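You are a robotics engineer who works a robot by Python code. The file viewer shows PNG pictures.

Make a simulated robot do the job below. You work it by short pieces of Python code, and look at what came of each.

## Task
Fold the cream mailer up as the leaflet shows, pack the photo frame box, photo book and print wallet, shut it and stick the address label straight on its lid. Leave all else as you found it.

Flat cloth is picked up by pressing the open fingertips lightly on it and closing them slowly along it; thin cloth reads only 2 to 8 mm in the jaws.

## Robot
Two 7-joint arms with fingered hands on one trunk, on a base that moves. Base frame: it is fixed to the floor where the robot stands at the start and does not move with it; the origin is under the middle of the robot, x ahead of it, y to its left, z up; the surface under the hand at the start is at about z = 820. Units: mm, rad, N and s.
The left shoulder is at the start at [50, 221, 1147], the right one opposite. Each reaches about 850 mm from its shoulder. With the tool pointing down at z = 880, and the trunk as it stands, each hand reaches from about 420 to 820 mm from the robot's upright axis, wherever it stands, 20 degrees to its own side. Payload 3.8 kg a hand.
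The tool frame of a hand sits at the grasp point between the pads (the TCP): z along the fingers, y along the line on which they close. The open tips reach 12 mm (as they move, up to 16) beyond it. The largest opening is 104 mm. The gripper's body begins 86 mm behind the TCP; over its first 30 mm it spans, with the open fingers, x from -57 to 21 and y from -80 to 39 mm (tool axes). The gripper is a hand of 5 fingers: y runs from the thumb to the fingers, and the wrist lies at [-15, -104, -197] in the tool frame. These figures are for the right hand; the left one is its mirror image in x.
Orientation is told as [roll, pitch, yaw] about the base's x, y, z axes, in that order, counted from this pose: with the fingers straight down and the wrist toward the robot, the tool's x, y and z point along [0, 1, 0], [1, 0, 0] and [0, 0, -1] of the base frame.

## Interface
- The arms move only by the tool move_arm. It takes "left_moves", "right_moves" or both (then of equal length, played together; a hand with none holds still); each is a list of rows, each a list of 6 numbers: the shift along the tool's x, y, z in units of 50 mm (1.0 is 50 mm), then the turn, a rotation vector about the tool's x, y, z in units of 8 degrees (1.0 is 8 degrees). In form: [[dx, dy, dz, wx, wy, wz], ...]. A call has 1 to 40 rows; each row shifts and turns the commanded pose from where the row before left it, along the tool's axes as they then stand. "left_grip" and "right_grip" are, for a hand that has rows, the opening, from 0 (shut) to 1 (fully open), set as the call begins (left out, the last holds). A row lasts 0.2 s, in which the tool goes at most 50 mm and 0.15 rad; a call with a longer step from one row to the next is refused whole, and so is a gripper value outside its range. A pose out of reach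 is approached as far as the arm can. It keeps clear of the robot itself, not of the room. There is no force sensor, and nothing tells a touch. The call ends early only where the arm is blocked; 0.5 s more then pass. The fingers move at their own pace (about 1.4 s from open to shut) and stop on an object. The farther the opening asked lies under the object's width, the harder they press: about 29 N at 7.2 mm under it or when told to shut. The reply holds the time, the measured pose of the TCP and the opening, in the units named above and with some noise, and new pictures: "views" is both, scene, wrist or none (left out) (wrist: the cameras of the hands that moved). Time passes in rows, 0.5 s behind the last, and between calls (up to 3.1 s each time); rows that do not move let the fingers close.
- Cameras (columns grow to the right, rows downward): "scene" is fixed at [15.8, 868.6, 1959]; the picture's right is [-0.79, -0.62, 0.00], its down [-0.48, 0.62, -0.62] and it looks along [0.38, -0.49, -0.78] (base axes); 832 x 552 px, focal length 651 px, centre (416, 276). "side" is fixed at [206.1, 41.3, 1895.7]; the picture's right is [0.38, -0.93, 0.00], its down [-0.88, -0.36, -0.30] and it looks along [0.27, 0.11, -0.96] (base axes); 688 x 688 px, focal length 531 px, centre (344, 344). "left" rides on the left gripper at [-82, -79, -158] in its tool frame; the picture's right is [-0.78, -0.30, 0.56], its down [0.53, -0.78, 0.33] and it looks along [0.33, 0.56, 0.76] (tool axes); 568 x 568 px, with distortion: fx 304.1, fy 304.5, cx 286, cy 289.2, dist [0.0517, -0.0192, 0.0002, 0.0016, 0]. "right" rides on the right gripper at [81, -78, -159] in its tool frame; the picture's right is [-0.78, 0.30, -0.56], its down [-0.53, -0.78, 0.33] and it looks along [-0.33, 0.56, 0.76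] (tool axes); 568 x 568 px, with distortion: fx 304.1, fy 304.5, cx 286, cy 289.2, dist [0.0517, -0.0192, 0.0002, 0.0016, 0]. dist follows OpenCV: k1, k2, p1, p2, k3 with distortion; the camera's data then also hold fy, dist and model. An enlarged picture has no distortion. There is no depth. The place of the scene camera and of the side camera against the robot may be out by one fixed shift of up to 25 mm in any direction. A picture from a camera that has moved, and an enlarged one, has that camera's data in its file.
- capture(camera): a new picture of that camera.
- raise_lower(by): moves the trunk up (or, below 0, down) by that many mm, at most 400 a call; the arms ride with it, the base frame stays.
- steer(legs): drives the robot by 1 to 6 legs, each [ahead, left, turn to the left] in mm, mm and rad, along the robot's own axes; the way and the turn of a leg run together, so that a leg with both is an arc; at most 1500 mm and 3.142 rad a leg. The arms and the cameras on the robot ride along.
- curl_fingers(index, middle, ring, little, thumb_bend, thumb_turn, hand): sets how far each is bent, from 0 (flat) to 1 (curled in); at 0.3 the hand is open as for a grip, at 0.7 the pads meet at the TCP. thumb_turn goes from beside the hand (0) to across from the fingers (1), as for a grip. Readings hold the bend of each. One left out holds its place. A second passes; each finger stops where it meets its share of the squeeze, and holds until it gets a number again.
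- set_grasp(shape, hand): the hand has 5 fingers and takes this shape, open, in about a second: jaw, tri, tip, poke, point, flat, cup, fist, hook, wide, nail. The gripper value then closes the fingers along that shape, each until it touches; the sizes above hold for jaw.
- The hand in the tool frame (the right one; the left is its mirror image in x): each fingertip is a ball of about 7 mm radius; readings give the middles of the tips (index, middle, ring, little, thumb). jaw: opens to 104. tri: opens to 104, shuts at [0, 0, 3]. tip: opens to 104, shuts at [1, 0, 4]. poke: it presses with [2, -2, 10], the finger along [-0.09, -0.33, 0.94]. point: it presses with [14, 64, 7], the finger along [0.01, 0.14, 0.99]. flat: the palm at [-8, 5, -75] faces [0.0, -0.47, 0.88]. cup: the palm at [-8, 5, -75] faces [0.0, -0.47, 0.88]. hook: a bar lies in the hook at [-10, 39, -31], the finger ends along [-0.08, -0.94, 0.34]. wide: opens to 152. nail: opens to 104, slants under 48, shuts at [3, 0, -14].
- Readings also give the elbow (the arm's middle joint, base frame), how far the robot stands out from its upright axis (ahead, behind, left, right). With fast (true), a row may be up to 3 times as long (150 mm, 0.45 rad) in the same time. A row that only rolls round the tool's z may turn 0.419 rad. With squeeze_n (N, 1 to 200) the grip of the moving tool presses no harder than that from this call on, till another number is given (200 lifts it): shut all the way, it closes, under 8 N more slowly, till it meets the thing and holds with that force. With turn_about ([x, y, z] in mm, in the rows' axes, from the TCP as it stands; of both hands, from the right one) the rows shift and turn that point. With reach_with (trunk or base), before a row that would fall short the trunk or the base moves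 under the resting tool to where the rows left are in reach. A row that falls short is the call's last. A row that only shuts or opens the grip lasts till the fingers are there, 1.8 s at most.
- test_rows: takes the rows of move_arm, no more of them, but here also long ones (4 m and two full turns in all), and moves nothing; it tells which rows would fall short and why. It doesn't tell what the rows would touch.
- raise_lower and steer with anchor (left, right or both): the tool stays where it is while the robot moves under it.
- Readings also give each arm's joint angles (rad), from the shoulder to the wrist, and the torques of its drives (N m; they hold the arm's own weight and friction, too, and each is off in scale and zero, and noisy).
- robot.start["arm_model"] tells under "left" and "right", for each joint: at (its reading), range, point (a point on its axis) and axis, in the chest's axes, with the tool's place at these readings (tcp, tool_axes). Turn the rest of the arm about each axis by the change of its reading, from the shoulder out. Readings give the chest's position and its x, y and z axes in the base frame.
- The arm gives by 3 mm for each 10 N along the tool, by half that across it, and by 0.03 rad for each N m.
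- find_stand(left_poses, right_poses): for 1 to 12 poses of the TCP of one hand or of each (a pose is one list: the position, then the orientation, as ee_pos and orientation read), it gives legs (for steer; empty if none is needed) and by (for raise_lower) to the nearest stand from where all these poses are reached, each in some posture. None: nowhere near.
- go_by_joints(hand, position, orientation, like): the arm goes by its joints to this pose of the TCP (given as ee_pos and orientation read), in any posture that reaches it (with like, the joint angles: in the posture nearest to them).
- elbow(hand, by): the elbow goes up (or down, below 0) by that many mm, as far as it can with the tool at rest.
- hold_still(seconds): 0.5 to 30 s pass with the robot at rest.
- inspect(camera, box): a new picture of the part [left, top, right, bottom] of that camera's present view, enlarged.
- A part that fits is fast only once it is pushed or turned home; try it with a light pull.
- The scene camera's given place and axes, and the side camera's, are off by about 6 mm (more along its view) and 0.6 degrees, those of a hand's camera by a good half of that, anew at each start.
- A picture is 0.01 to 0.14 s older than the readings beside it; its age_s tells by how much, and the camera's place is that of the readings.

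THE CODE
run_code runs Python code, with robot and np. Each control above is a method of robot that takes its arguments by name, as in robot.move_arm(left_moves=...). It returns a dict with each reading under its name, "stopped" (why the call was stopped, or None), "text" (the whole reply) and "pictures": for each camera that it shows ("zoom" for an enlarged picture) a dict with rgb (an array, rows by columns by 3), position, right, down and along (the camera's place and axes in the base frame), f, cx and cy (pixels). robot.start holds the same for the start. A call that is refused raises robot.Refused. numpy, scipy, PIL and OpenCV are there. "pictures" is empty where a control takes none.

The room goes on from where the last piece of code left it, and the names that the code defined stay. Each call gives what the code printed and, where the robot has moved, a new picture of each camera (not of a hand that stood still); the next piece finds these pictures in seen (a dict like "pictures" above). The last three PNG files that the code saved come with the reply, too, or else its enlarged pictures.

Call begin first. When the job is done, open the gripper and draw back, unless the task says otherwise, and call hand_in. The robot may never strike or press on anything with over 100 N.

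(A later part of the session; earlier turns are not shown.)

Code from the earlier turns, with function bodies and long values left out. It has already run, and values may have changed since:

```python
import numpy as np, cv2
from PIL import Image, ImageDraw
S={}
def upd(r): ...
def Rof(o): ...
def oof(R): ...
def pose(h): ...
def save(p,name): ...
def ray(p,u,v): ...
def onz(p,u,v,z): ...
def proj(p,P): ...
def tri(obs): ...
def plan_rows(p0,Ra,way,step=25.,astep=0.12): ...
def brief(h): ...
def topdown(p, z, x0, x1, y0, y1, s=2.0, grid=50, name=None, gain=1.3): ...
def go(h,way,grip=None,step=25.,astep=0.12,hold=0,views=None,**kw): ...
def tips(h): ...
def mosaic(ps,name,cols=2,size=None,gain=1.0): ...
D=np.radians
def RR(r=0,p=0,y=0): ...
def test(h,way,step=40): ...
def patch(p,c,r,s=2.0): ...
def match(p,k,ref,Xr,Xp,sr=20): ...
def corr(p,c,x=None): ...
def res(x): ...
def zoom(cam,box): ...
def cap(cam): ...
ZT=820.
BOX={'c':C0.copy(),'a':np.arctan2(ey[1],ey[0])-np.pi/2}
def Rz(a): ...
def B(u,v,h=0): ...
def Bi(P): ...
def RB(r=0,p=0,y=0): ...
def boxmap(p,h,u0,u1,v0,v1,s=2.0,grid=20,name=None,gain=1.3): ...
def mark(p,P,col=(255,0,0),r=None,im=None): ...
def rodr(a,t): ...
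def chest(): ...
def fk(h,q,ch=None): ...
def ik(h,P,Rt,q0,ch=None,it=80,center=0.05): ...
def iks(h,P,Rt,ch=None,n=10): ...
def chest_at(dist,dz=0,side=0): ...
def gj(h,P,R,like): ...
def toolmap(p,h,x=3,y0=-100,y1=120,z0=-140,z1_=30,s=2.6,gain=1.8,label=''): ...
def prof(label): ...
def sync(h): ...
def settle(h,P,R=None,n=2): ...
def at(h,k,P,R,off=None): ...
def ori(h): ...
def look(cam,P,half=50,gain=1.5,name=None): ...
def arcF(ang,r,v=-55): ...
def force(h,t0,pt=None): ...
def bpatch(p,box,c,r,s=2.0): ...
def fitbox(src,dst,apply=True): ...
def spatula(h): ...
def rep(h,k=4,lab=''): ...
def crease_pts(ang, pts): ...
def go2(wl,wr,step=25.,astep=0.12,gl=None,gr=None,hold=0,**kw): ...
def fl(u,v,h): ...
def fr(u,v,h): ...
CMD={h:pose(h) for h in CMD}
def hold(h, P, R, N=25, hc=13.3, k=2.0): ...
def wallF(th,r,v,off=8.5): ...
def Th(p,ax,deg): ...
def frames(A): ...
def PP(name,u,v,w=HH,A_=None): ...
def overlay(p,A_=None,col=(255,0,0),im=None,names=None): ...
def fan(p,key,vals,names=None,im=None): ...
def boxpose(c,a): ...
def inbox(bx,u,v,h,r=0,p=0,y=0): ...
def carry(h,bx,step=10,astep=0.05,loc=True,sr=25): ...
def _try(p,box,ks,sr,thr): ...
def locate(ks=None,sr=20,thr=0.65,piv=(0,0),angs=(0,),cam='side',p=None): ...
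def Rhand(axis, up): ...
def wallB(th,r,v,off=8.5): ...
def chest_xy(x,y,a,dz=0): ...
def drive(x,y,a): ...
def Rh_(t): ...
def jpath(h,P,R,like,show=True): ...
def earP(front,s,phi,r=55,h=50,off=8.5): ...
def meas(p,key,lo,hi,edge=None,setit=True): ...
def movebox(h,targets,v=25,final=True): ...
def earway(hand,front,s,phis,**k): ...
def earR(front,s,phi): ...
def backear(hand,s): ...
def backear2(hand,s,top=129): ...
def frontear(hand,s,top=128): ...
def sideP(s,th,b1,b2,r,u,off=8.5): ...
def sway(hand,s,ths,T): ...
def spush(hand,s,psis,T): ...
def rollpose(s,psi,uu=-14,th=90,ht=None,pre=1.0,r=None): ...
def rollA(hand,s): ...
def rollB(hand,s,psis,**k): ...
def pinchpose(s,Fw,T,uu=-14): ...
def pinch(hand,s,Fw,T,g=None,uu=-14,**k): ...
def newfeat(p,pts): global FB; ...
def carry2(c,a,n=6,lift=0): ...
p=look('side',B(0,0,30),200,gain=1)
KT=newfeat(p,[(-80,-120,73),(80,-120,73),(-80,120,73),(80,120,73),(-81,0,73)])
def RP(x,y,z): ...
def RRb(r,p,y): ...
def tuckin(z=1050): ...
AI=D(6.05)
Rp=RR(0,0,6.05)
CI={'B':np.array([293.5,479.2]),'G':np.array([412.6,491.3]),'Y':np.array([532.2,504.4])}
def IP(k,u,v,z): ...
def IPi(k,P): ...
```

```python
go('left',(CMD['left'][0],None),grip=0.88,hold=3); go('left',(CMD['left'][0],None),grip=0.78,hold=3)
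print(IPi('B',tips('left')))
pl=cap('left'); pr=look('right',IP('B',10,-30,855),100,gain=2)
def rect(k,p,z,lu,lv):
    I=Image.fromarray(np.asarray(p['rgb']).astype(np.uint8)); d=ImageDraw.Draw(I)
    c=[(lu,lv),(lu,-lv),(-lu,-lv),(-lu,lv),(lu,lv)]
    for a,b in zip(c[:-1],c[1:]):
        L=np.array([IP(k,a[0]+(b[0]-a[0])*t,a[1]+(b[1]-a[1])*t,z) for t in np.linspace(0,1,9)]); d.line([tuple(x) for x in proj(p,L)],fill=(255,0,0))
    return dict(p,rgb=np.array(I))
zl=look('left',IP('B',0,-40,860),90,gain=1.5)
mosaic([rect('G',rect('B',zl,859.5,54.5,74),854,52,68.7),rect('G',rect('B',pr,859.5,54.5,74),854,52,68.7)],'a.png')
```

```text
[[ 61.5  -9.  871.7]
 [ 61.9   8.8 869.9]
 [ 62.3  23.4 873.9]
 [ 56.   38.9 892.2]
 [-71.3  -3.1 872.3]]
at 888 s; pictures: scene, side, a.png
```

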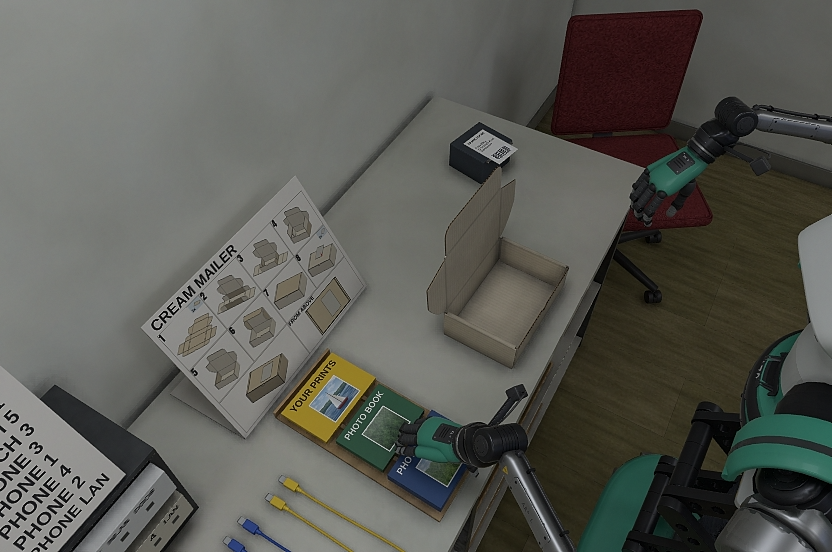

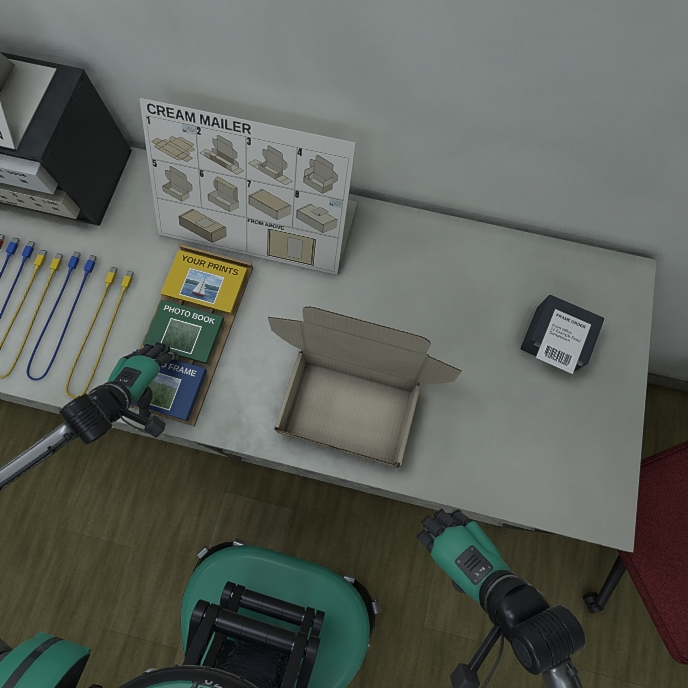

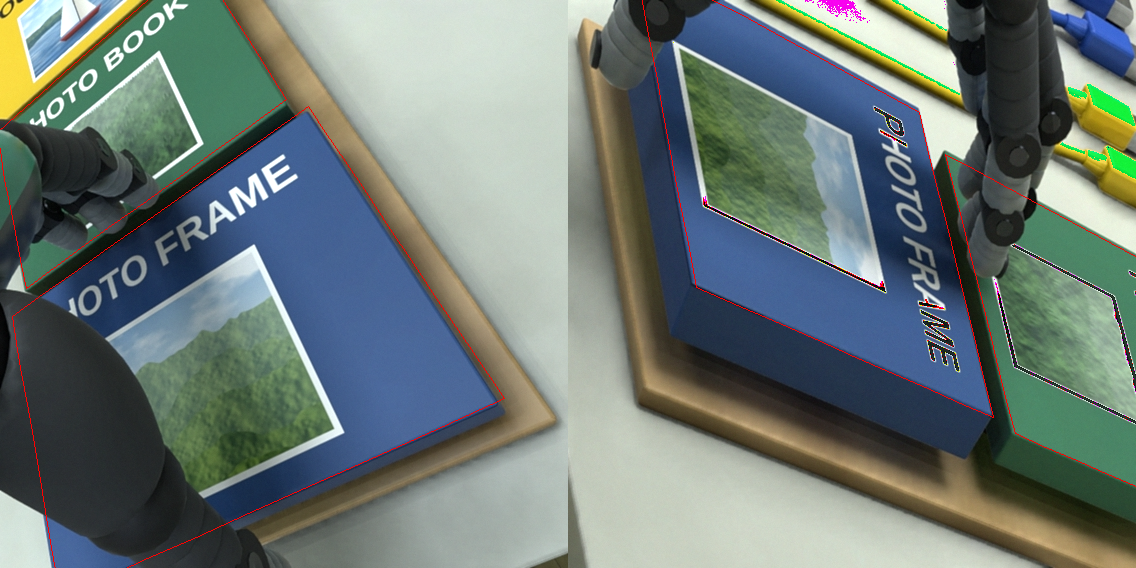

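```python
t0=S['left_joint torques']
for u,z in ((-5.5,861),(-6,855.5),(-14,855),(-14,847)):
    go('left',(IP('B',u,-5,z),Rp),step=4); print(u,z,IPi('B',tips('left'))[[0,1,2,4]].round(1).tolist(),force('left',t0))
i1=look('right',IP('B',0,-10,855),100,gain=1.5)
go('left',(CMD['left'][0],None),grip=0.55,hold=3); print(S['left_width'],IPi('B',tips('left')),force('left',t0))
i2=look('right',IP('B',0,-10,855),100,gain=1.5)
go('left',(CMD['left'][0]+[0,0,20],None),step=5,hold=2); print(S['left_width'],IPi('B',tips('left')),force('left',t0))
i3=look('right',IP('B',0,-10,865),100,gain=1.5)
mosaic([i1,i2,i3],'a.png',cols=3)
```

```text
-5.5 861 [[62.0, -8.8, 863.6], [62.3, 8.5, 861.0], [62.7, 23.1, 865.0], [-71.0, -3.4, 863.4]] [-1.3  0.2 -1.1]
-6 855.5 [[61.1, -6.8, 857.9], [60.7, 9.1, 856.6], [61.6, 24.3, 859.8], [-72.0, -2.2, 858.2]] [-1.7  0.2 -0.2]
-14 855 [[52.6, -9.4, 857.9], [53.9, 7.5, 856.0], [53.4, 22.4, 859.5], [-79.4, -4.4, 857.6]] [-2.   0.3 -0.1]
-14 847 [[53.7, -10.4, 849.8], [53.6, 7.1, 848.4], [53.2, 22.0, 851.9], [-80.6, -4.3, 850.2]] [-1.8  0.7 -0.7]
101.5 [[ 47.3  -7.6 849.3]
 [ 47.8   8.3 847.2]
 [ 48.7  25.8 850.2]
 [ 41.   40.1 868.5]
 [-71.3  -3.3 847.5]] [ 2.4 -0.5 -4. ]
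101.6 [[ 48.8  -6.1 866.9]
 [ 49.2   9.8 864.8]
 [ 49.4  26.3 868.8]
 [ 42.4  41.7 886.1]
 [-69.8  -1.9 864.9]] [ 1.3 -0.4  0.3]
at 895 s; pictures: scene, left, side, a.png
```

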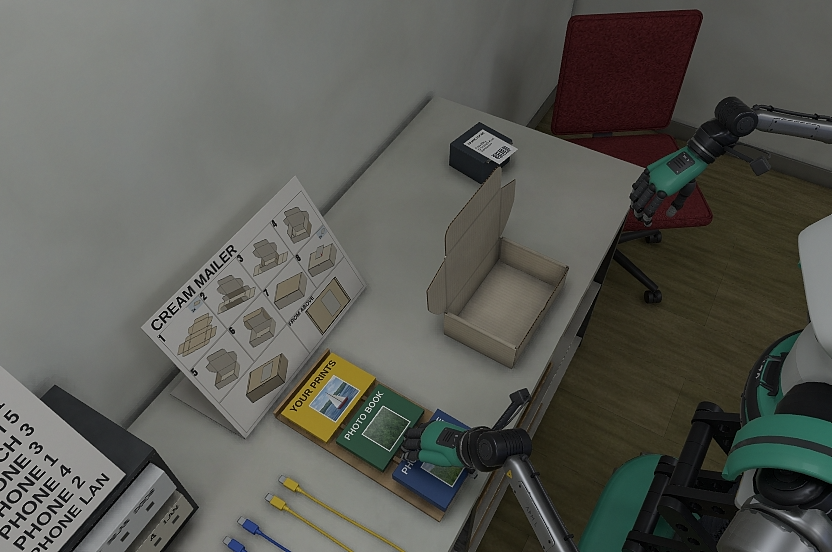

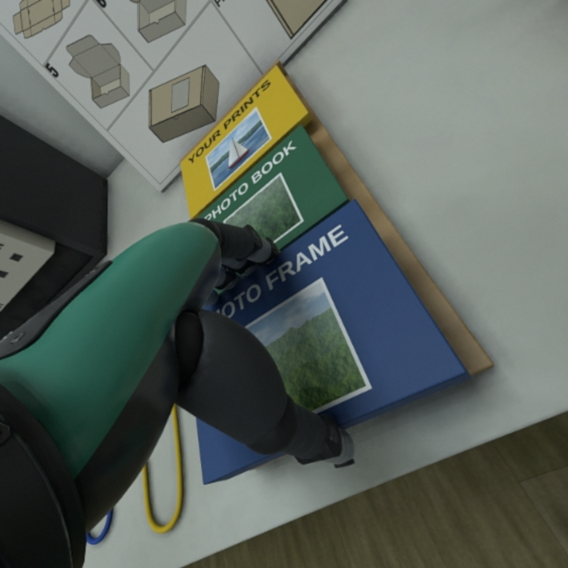

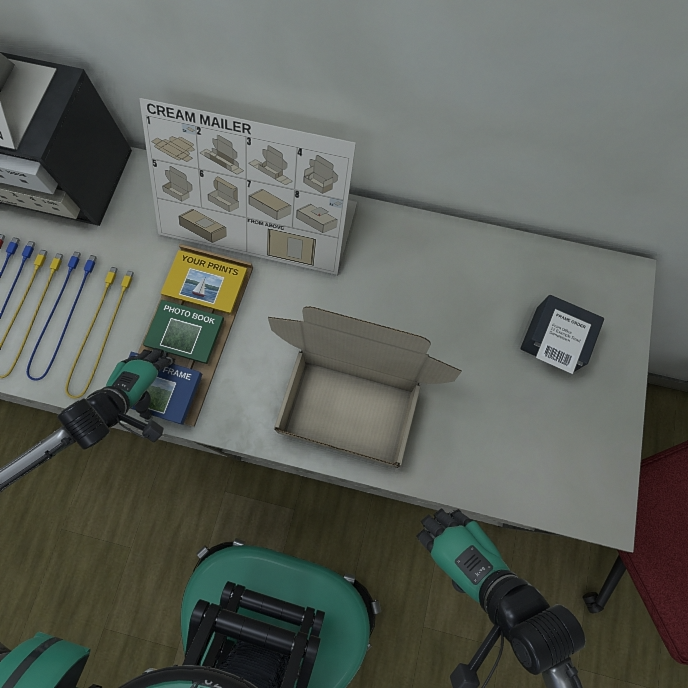

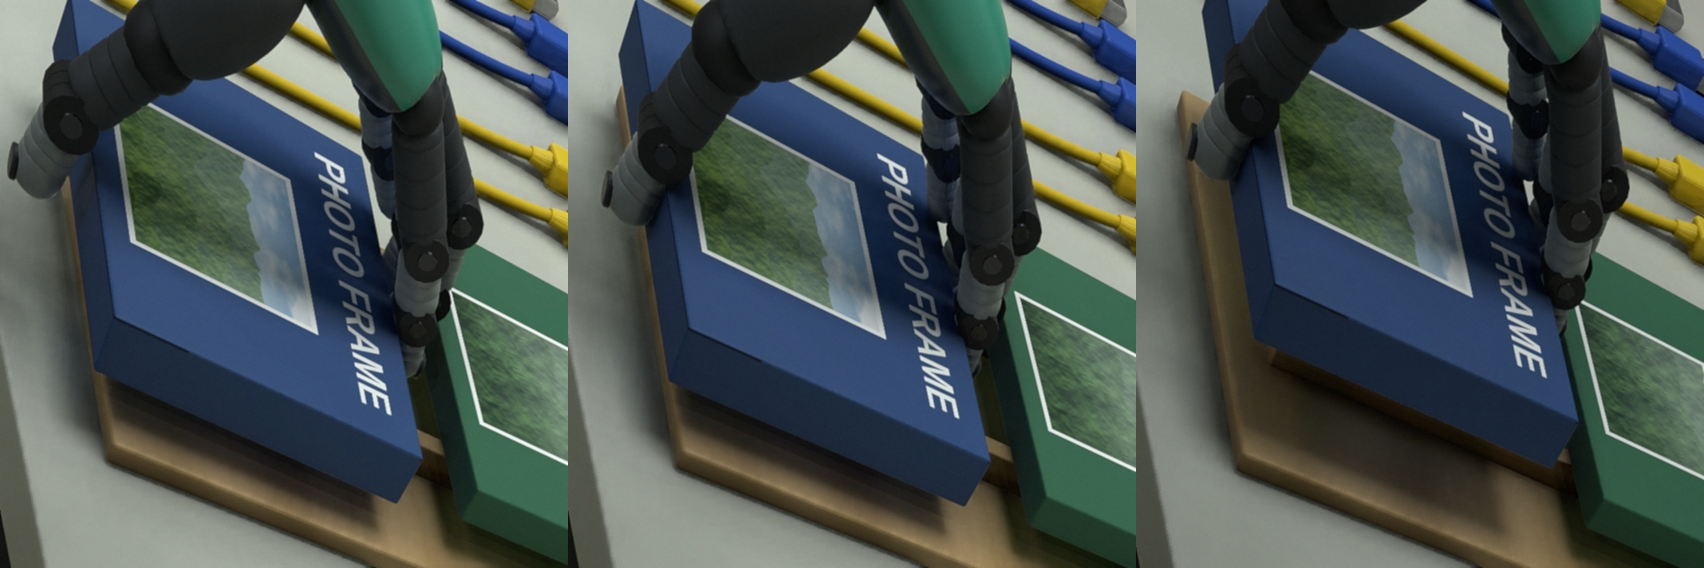

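```python
go('left',(CMD['left'][0]+[0,0,75],None),step=12)
Rb=RB(0,0,0)
w=[(B(-25,200,125),Rb),(B(-20,-5,125),Rb),(B(-4,-5,105),Rb)]
print(test('left',w+[(B(-4,-5,14),Rb)])[:100])
go('left',w,step=18); settle('left',*w[-1])
zs=look('side',B(0,0,100),150); zc=look('scene',B(0,0,100),130); zr=look('right',B(0,0,100),140,gain=1.5); zl=cap('left')
mosaic([zs,zc,zr,zl],'a.png'); print(Bi(tips('left')),S['left_width'])
```

```text
every row is in reach
left fingertips at the last pose, as now bent (base frame): [[444.0, 106.0, 83
[[ 57.2 -10.9 103.4]
 [ 57.7   5.8 101.2]
 [ 58.3  21.9 105.8]
 [ 52.3  37.7 123.3]
 [-62.   -5.4 101.9]] 101.0
at 903 s; pictures: scene, left, side, a.png
```

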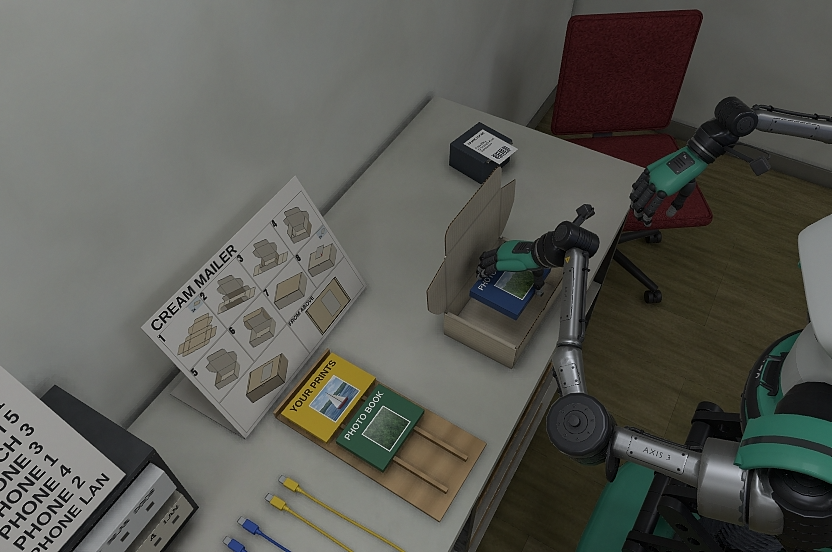

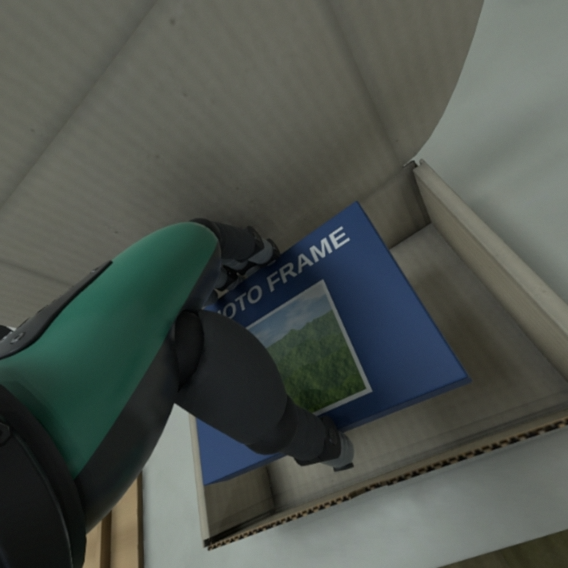

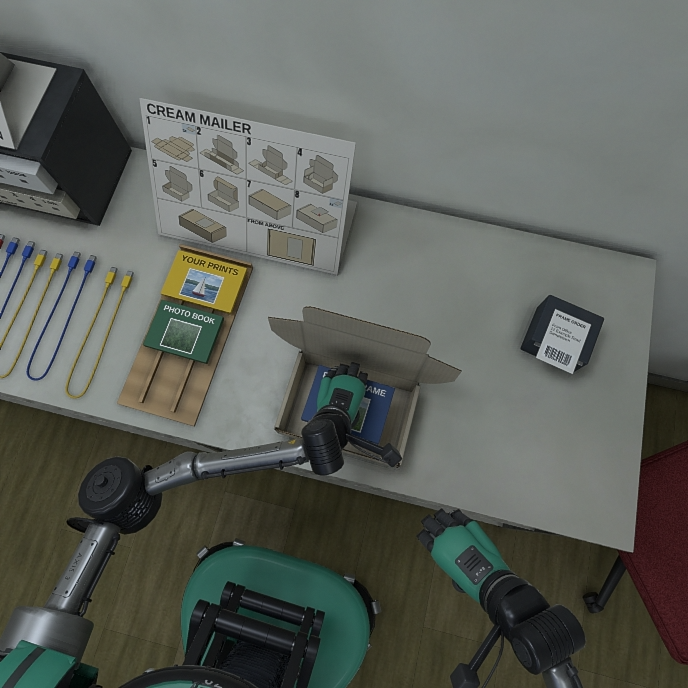

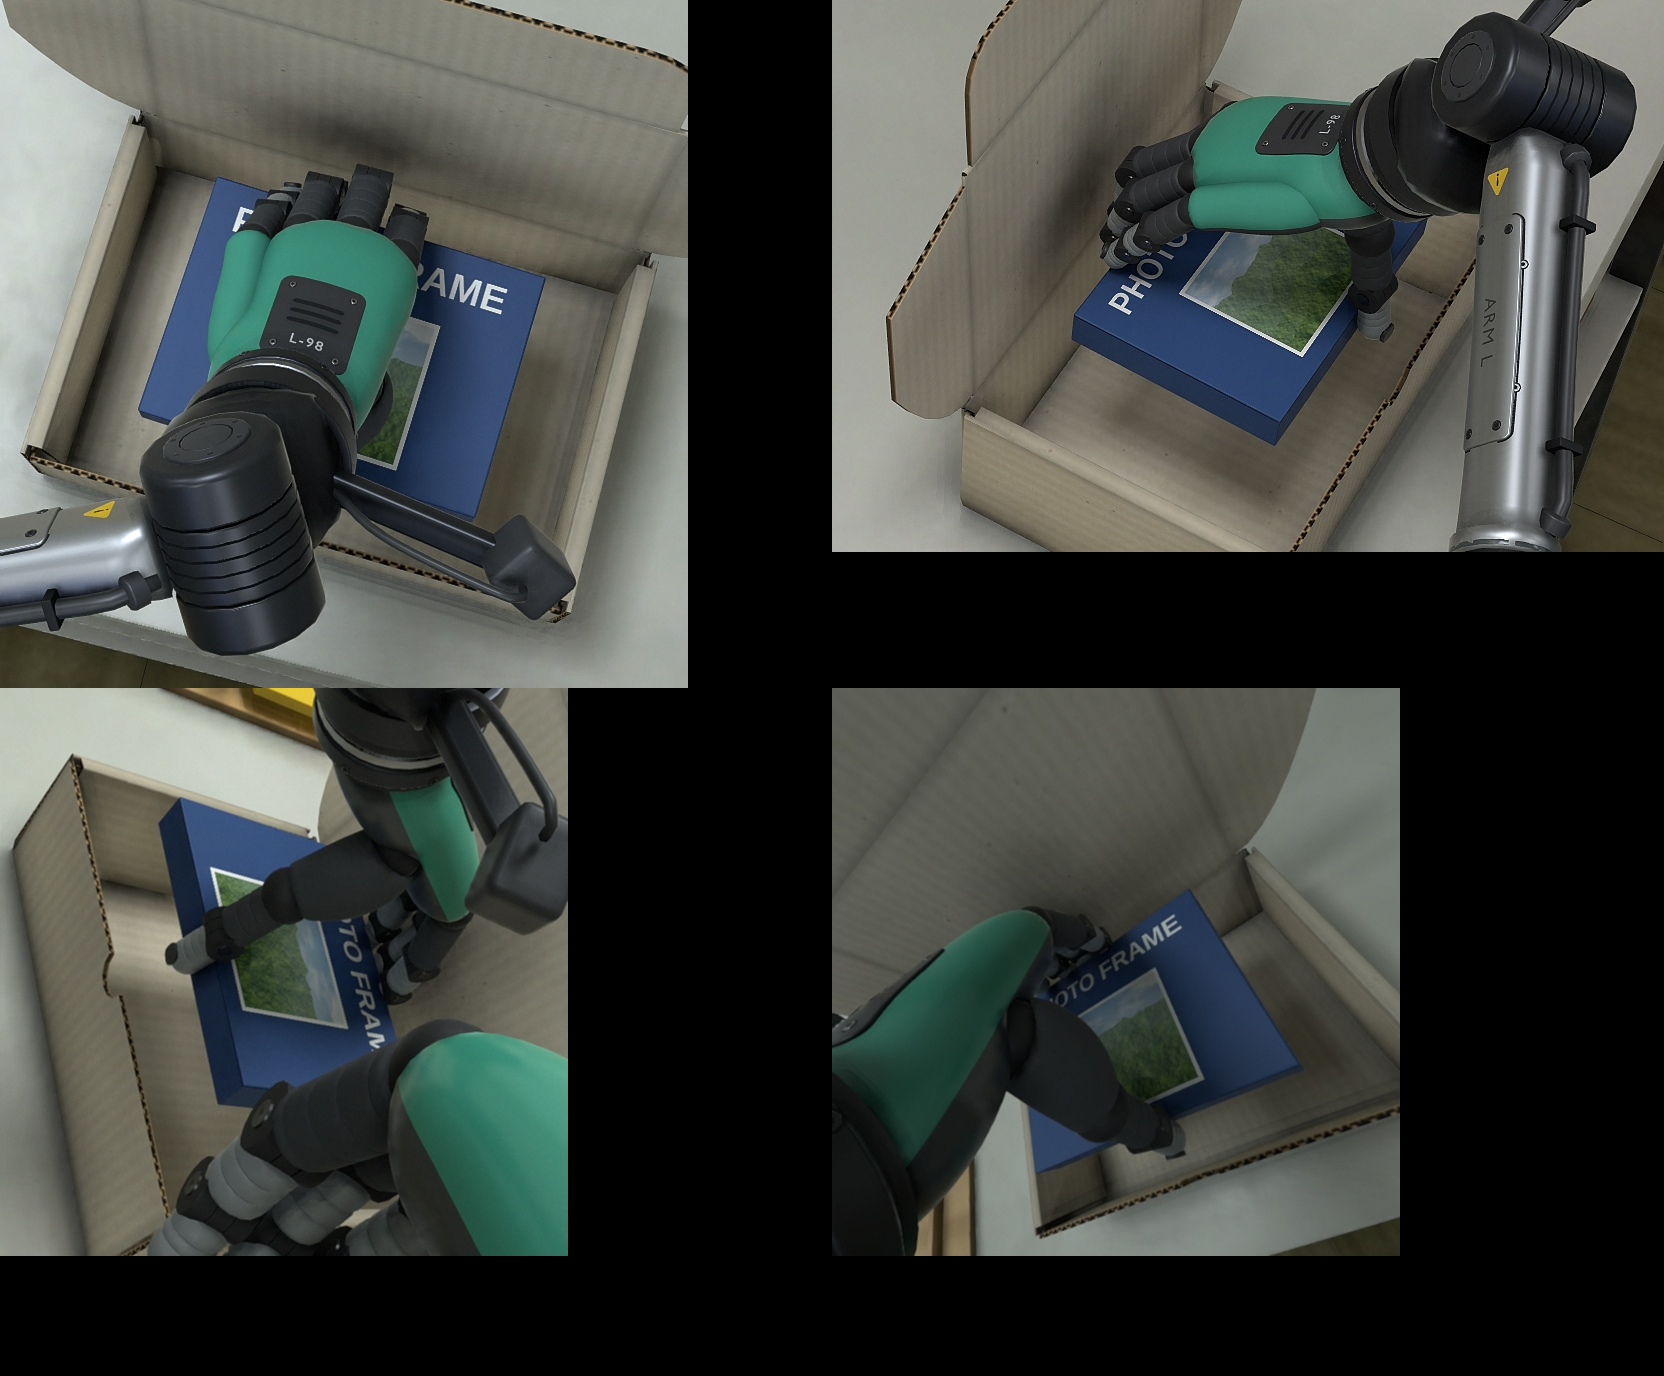

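```python
for a,b in (((218,177),(1072-832,311)),((138,410),(1281-832,421))): 
    X,r=tri([(zs,*a),(zc,*b)]); print(Bi(X),r)
X,r=tri([(zs,545,277),(zl,356,201)]); print(Bi(X),r)
X,r=tri([(zs,479,519),(zl,469,377)]); print(Bi(X),r)
X,r=tri([(zs,138,410),(zl,204,484),(zc,449,421),(zr,180,797-688)]); print(Bi(X),r)
X,r=tri([(zc,1275-832,445),(zr,158,823-688)]); print('bottom',Bi(X),r)
print(Bi(pose('left')[0]))
```

```text
[ 54.1  72.4 114.6] [0.9763654256989065, 0.9763654256990186]
[-54.   75.6 113.2] [0.04973247806889851, 0.04973247806894777]
[ 49.3 -75.4 113.7] [1.038407468105868, 1.0384074681058881]
[-66.2 -73.4 174.6] [0.03075189970146753, 0.030751899701402678]
[-53.5  75.5 113.4] [0.4639656226968765, 0.8980879664155289, 0.5746266543129035, 0.6065461448491779]
bottom [-53.3  75.4  93.9] [0.2259942920647076, 0.22599429206469637]
[ -3.7  -5.1 104.4]
at 903 s; pictures: none, as the robot has not moved
```

```python
Rb=RB(0,0,1.5); t0=S['left_joint torques']
go('left',(B(-3,-5,40),Rb),step=10); go('left',(B(-3,-5,17),Rb),step=6); print(Bi(pose('left')[0]),force('left',t0))
go('left',(B(-3,-5,13),Rb),step=3); print(Bi(pose('left')[0]),force('left',t0))
go('left',(CMD['left'][0],None),grip=0.77,hold=3); print(S['left_width'],Bi(tips('left')),force('left',t0))
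go('left',(B(-3,-5,45),Rb),step=6); go('left',(B(-8,-5,125),Rb),step=15)
go('left',[(B(-25,200,135),Rp),(IP('G',-6,-5,940),Rp)])
locate()
p=look('side',B(0,0,30),200,gain=1); boxmap(p,23,-110,110,-150,150,s=3,name='m.png',gain=1.4)
```

```text
[-0.7 -4.  17.4] [ 1.1 -0.9 -1.7]
[-1.1 -4.4 13. ] [-0.  -0.2 -3.7]
118.5 [[ 63.5  -9.   13.6]
 [ 63.8   8.5  12.6]
 [ 64.2  25.   15.7]
 [ 61.7  39.8  37. ]
 [-67.7  -6.6  14.7]] [-0.  -0.3 -2.6]
locate n 5 moved [0. 0.] turn 0.0 -> [385.3 109.6] 5.82
at 916 s; pictures: scene, left, side, m.png
```

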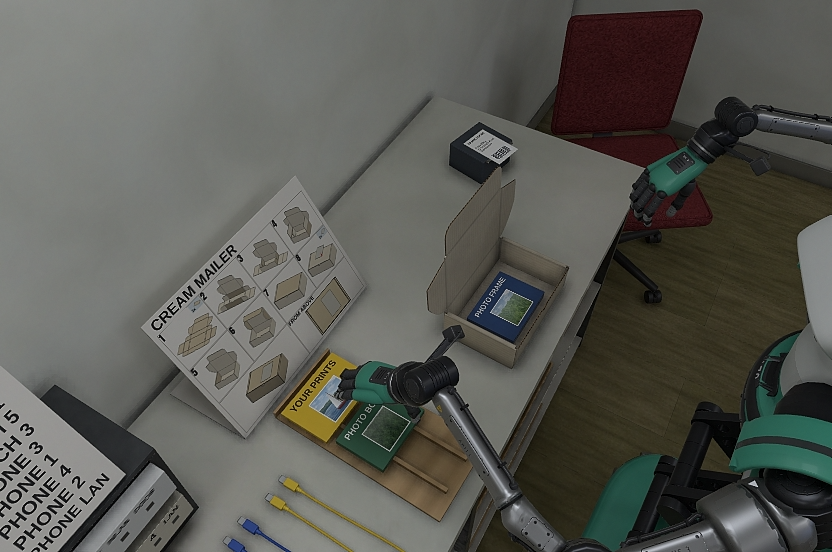

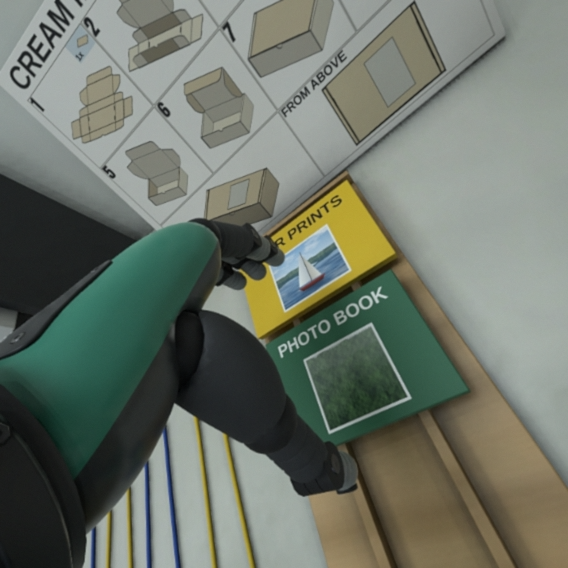

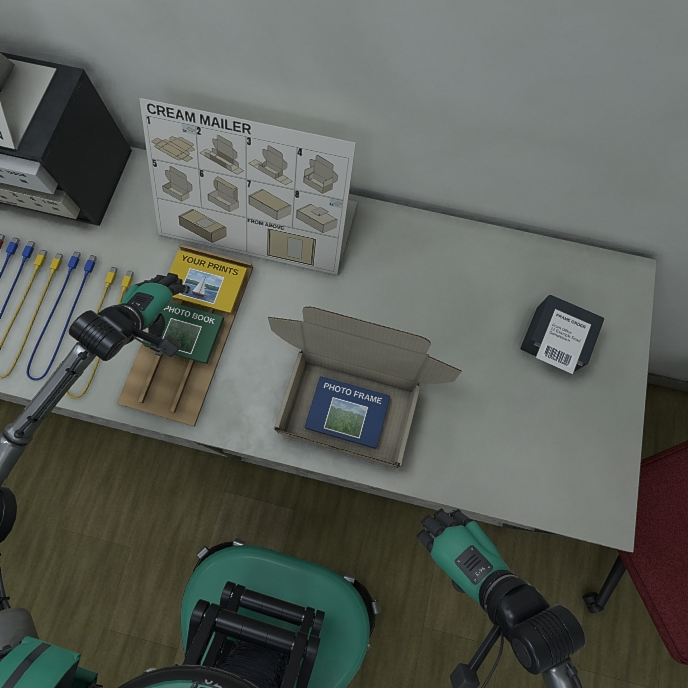

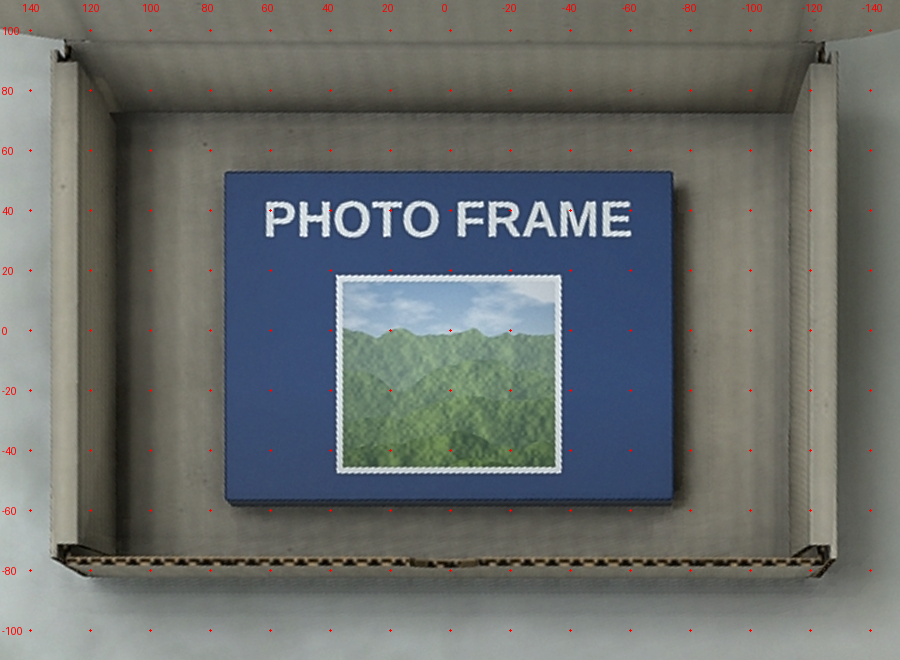

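```python
LEAF=zoom('left',[300,0,470,170]); LEAF2=zoom('left',[160,50,280,170])
go('left',(CMD['left'][0],None),grip=0.88,hold=3); go('left',(IP('G',-6.5,-5,880),Rp),grip=0.77,step=15); settle('left',IP('G',-6.5,-5,866),Rp)
t0=S['left_joint torques']
for u,z in ((-6.5,857),(-6.5,851),(-16,850.5),(-16,848.5)):
    go('left',(IP('G',u,-5,z),Rp),step=4); print(u,z,IPi('G',tips('left'))[[0,1,2,4]].round(1).tolist(),force('left',t0))
go('left',(CMD['left'][0],None),grip=0.53,hold=3); print(S['left_width'],IPi('G',tips('left')),force('left',t0))
i2=look('right',IP('G',0,-10,855),100,gain=1.5)
go('left',(CMD['left'][0]+[0,0,20],None),step=5,hold=2); print(S['left_width'],IPi('G',tips('left')),force('left',t0))
i3=look('right',IP('G',0,-10,865),100,gain=1.5)
mosaic([i2,i3],'a.png'); mosaic([LEAF,LEAF2],'b.png',gain=1.4)
```

```text
-6.5 857 [[61.5, -11.7, 855.2], [62.1, 5.0, 854.0], [62.6, 21.9, 857.8], [-68.7, -5.3, 856.9]] [ 1.5 -0.3 -1.4]
-6.5 851 [[59.5, -10.6, 851.9], [58.8, 6.5, 850.9], [60.3, 22.8, 854.2], [-71.0, -4.4, 853.3]] [ 1.  -0.5 -1.4]
-16 850.5 [[50.3, -12.9, 851.1], [50.5, 3.3, 850.1], [51.1, 20.5, 853.4], [-80.2, -6.7, 852.2]] [-0.3 -0.1 -1.3]
-16 848.5 [[48.9, -12.3, 847.4], [49.8, 3.6, 846.4], [50.4, 20.9, 849.7], [-80.9, -6.3, 848.5]] [-0.2  0.  -2.2]
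104.8 [[ 45.8 -14.6 847.8]
 [ 44.1   1.8 845.1]
 [ 43.4  19.6 850.3]
 [ 37.4  34.3 865.5]
 [-71.   -9.4 847.8]] [-1.7 -0.  -4.6]
105.5 [[ 43.3 -13.7 862.9]
 [ 43.1   2.6 860.6]
 [ 42.3  20.4 865.9]
 [ 36.3  35.  881.1]
 [-72.   -7.  862.8]] [-0.2  0.5  2.4]
at 926 s; pictures: scene, left, side, a.png, b.png
```

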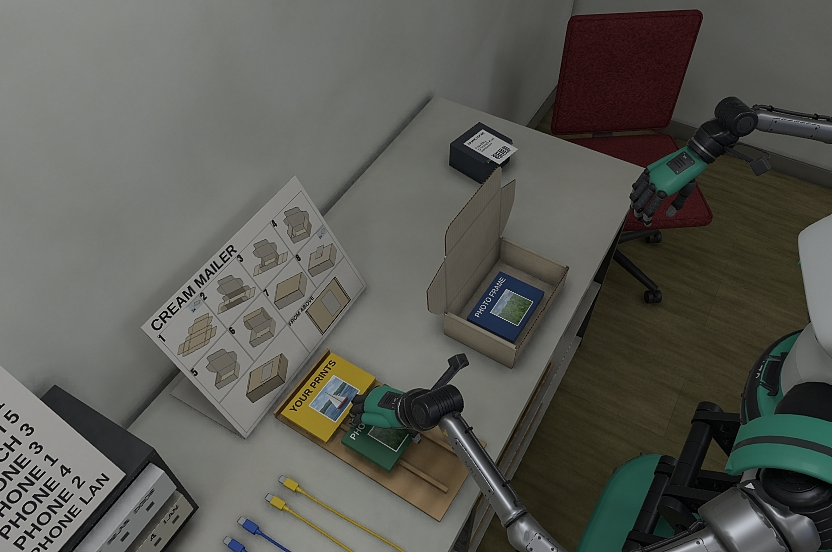

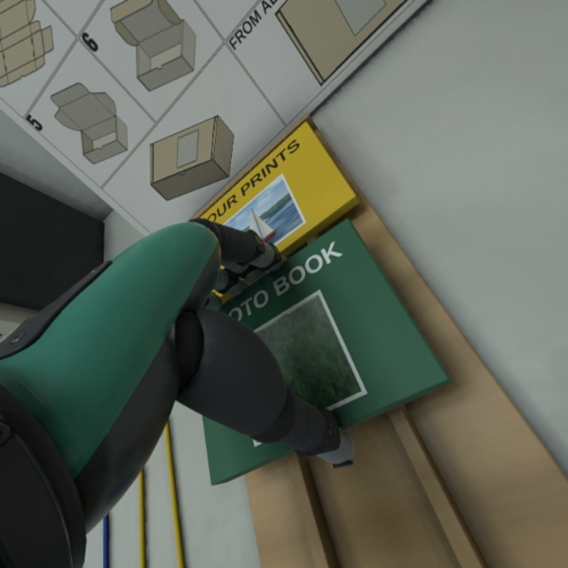

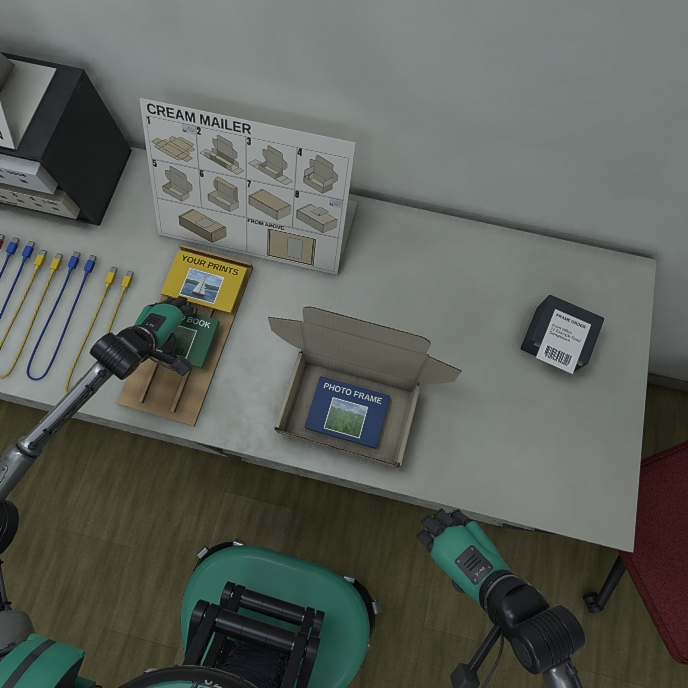

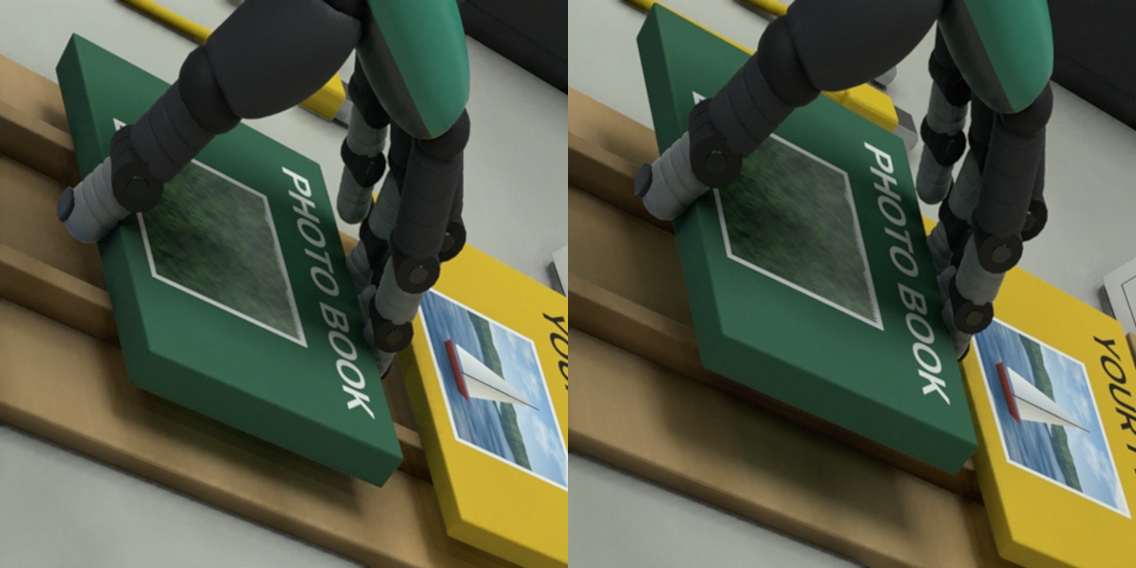

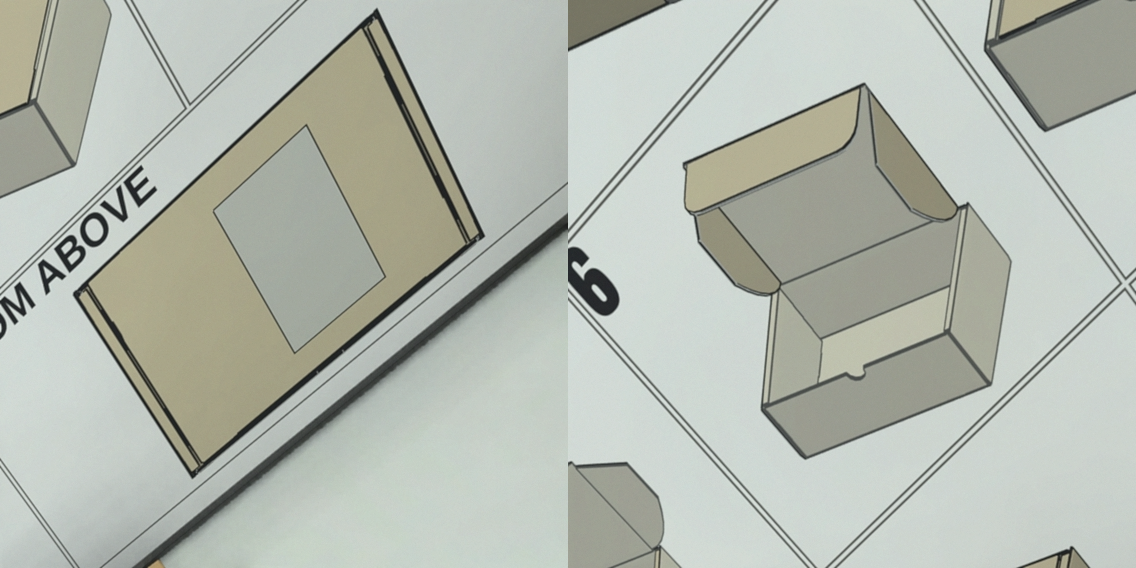

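```python
Hm=cv2.getPerspectiveTransform(np.float32([(74,293),(377,10),(484,237),(192,477)]),np.float32([(80.5,125),(80.5,-125),(-80.5,-125),(-80.5,125)]))
lc=cv2.perspectiveTransform(np.float32([[(213,211),(307,125),(385,277),(294,353)]]),Hm)[0]; print('label',lc,lc.mean(0))
go('left',(CMD['left'][0]+[0,0,75],None),step=12)
Rb=RB(0,0,0)
w=[(B(-25,230,125),Rb),(B(-20,-5,125),Rb),(B(-4,-5,105),Rb)]
go('left',w,step=18); settle('left',*w[-1])
zs=look('side',B(0,0,100),150); zc=look('scene',B(0,0,100),130)
mosaic([zs,zc],'a.png'); print(Bi(tips('left')),S['left_width'],Bi(pose('left')[0]))
```

```text
label [[ 57.1  18.1]
 [ 57.  -58.7]
 [-57.1 -58.4]
 [-57.   17.9]] [ -0.  -20.3]
[[ 53.8 -10.9 102.7]
 [ 52.7   6.2 101.7]
 [ 53.4  23.4 105.1]
 [ 47.3  38.2 120.1]
 [-60.8  -4.4 102.5]] 105.2 [ -4.6  -4.8 105.1]
at 935 s; pictures: scene, left, side, a.png
```

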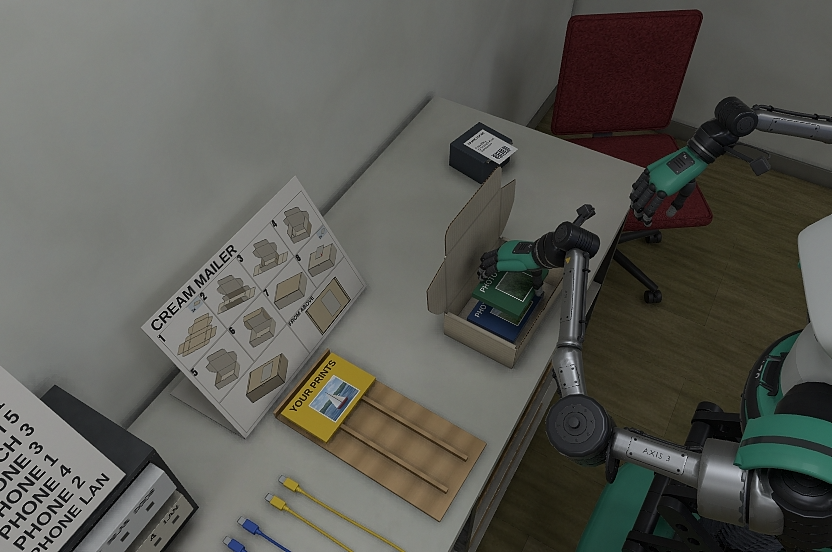

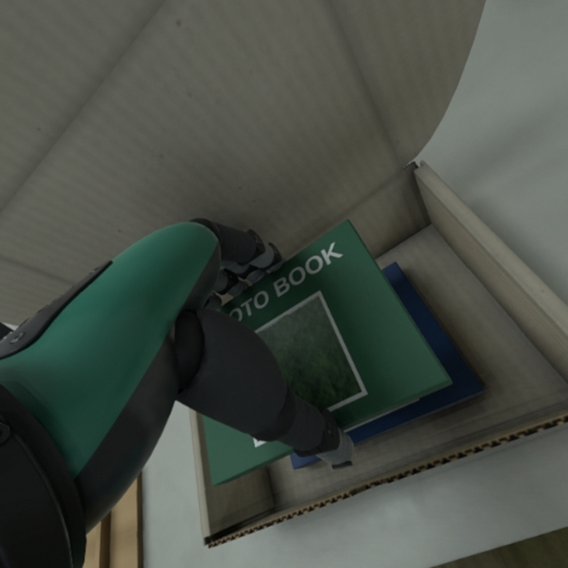

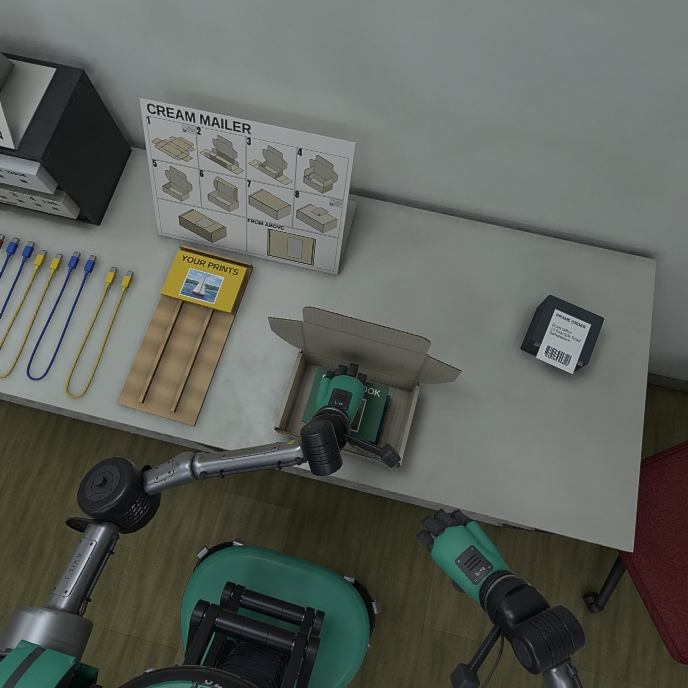

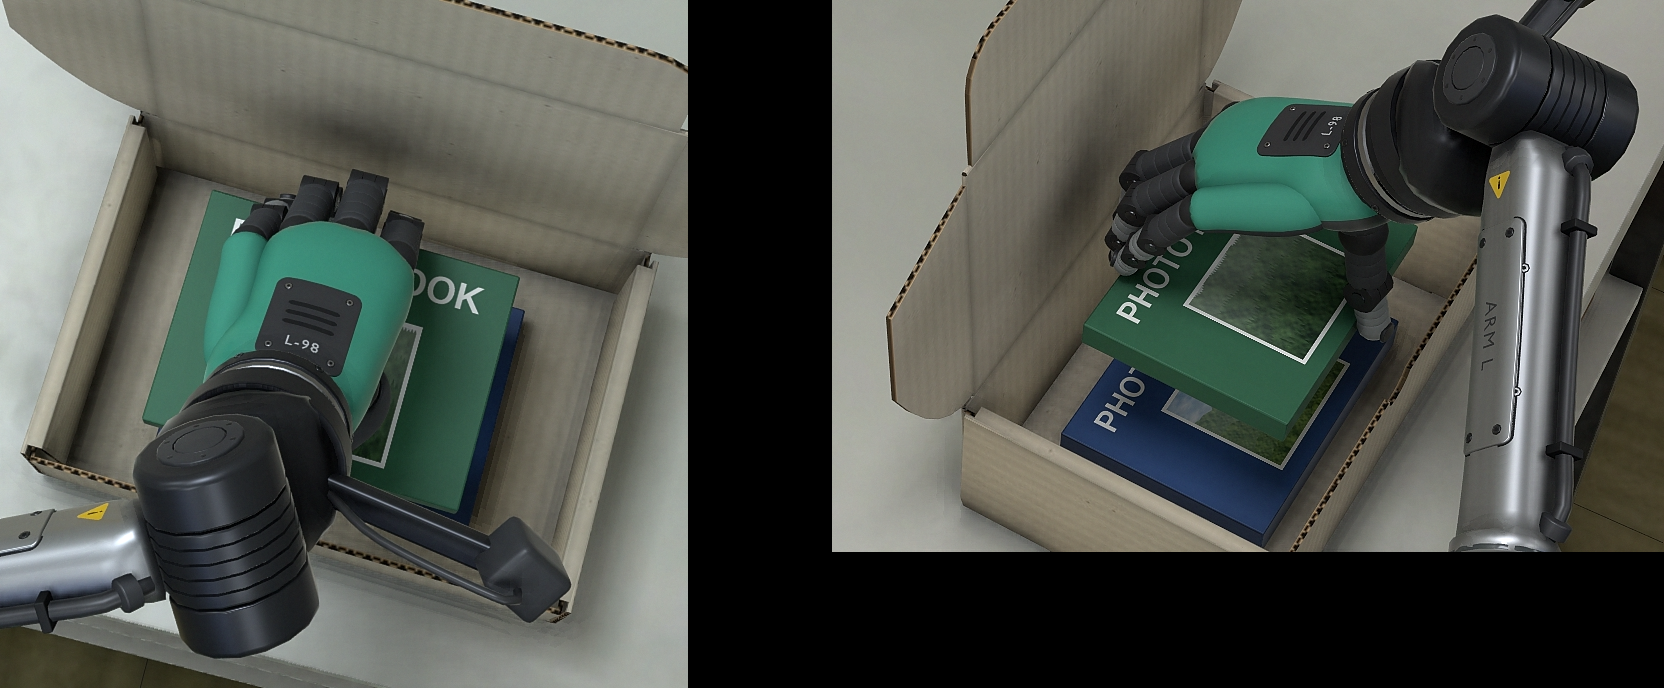

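```python
X1=Bi(tri([(zs,213,190),(zc,251,323)])[0]); X2=Bi(tri([(zs,143,418),(zc,457,424)])[0]); X3=Bi(onz(zs,519,278,ZT+X1[2])); Xb=Bi(onz(zc,453,441,ZT+X2[2]-14.5))
print(X1,X2,X3,Xb)
cen=(X2+X3)/2; ang=np.degrees(np.arctan2(X3[0]-X1[0],X1[1]-X3[1])); print(cen,ang)
tc=Bi(pose('left')[0]); hd=23+14.5+tc[2]-(X1[2]+X2[2])/2; print('touch at',hd)
Rb=RB(0,0,-np.clip(ang,-4,4)); t0=S['left_joint torques']; uu,vv=tc[0]+(-1.5-cen[0]),tc[1]+(0.5-cen[1]); print(uu,vv)
go('left',(B(uu,vv,55),Rb),step=10); go('left',(B(uu,vv,hd+3.5),Rb),step=6); print(Bi(pose('left')[0]),force('left',t0))
go('left',(B(uu,vv,hd-0.5),Rb),step=3); print(Bi(pose('left')[0]),force('left',t0))
go('left',(CMD['left'][0],None),grip=0.76,hold=3); print(S['left_width'],Bi(tips('left')),force('left',t0))
go('left',(B(uu,vv,60),Rb),step=6); go('left',(B(-8,-5,125),Rb),step=15)
go('left',[(B(-40,230,135),Rp),(IP('G',-60,-5,960),Rp)])
locate()
p=look('side',B(0,0,30),200,gain=1); boxmap(p,37.5,-110,110,-150,150,s=3,name='m.png',gain=1.4)
```

```text
[ 48.2  73.1 110.9] [-56.6  72.9 109.9] [ 46.6 -65.8 110.9] [-56.7  72.2  95.4]
[ -5.    3.6 110.4] -0.6781984461793735
touch at 32.191164465145846
-1.0716320880070143 -7.86430581654558
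[-2.  -8.3 36.6] [-0.8 -0.2  1. ]
[-1.6 -8.9 33.1] [-0.7 -0.3 -0.9]
112.0 [[ 63.1 -15.   32.1]
 [ 63.4   2.5  31.4]
 [ 64.2  18.   35.8]
 [ 60.   34.7  54.2]
 [-66.   -9.6  34. ]] [-1.4  0.3 -0.8]
locate n 5 moved [0. 0.] turn 0.0 -> [385.3 109.6] 5.82
at 947 s; pictures: scene, left, side, m.png
```

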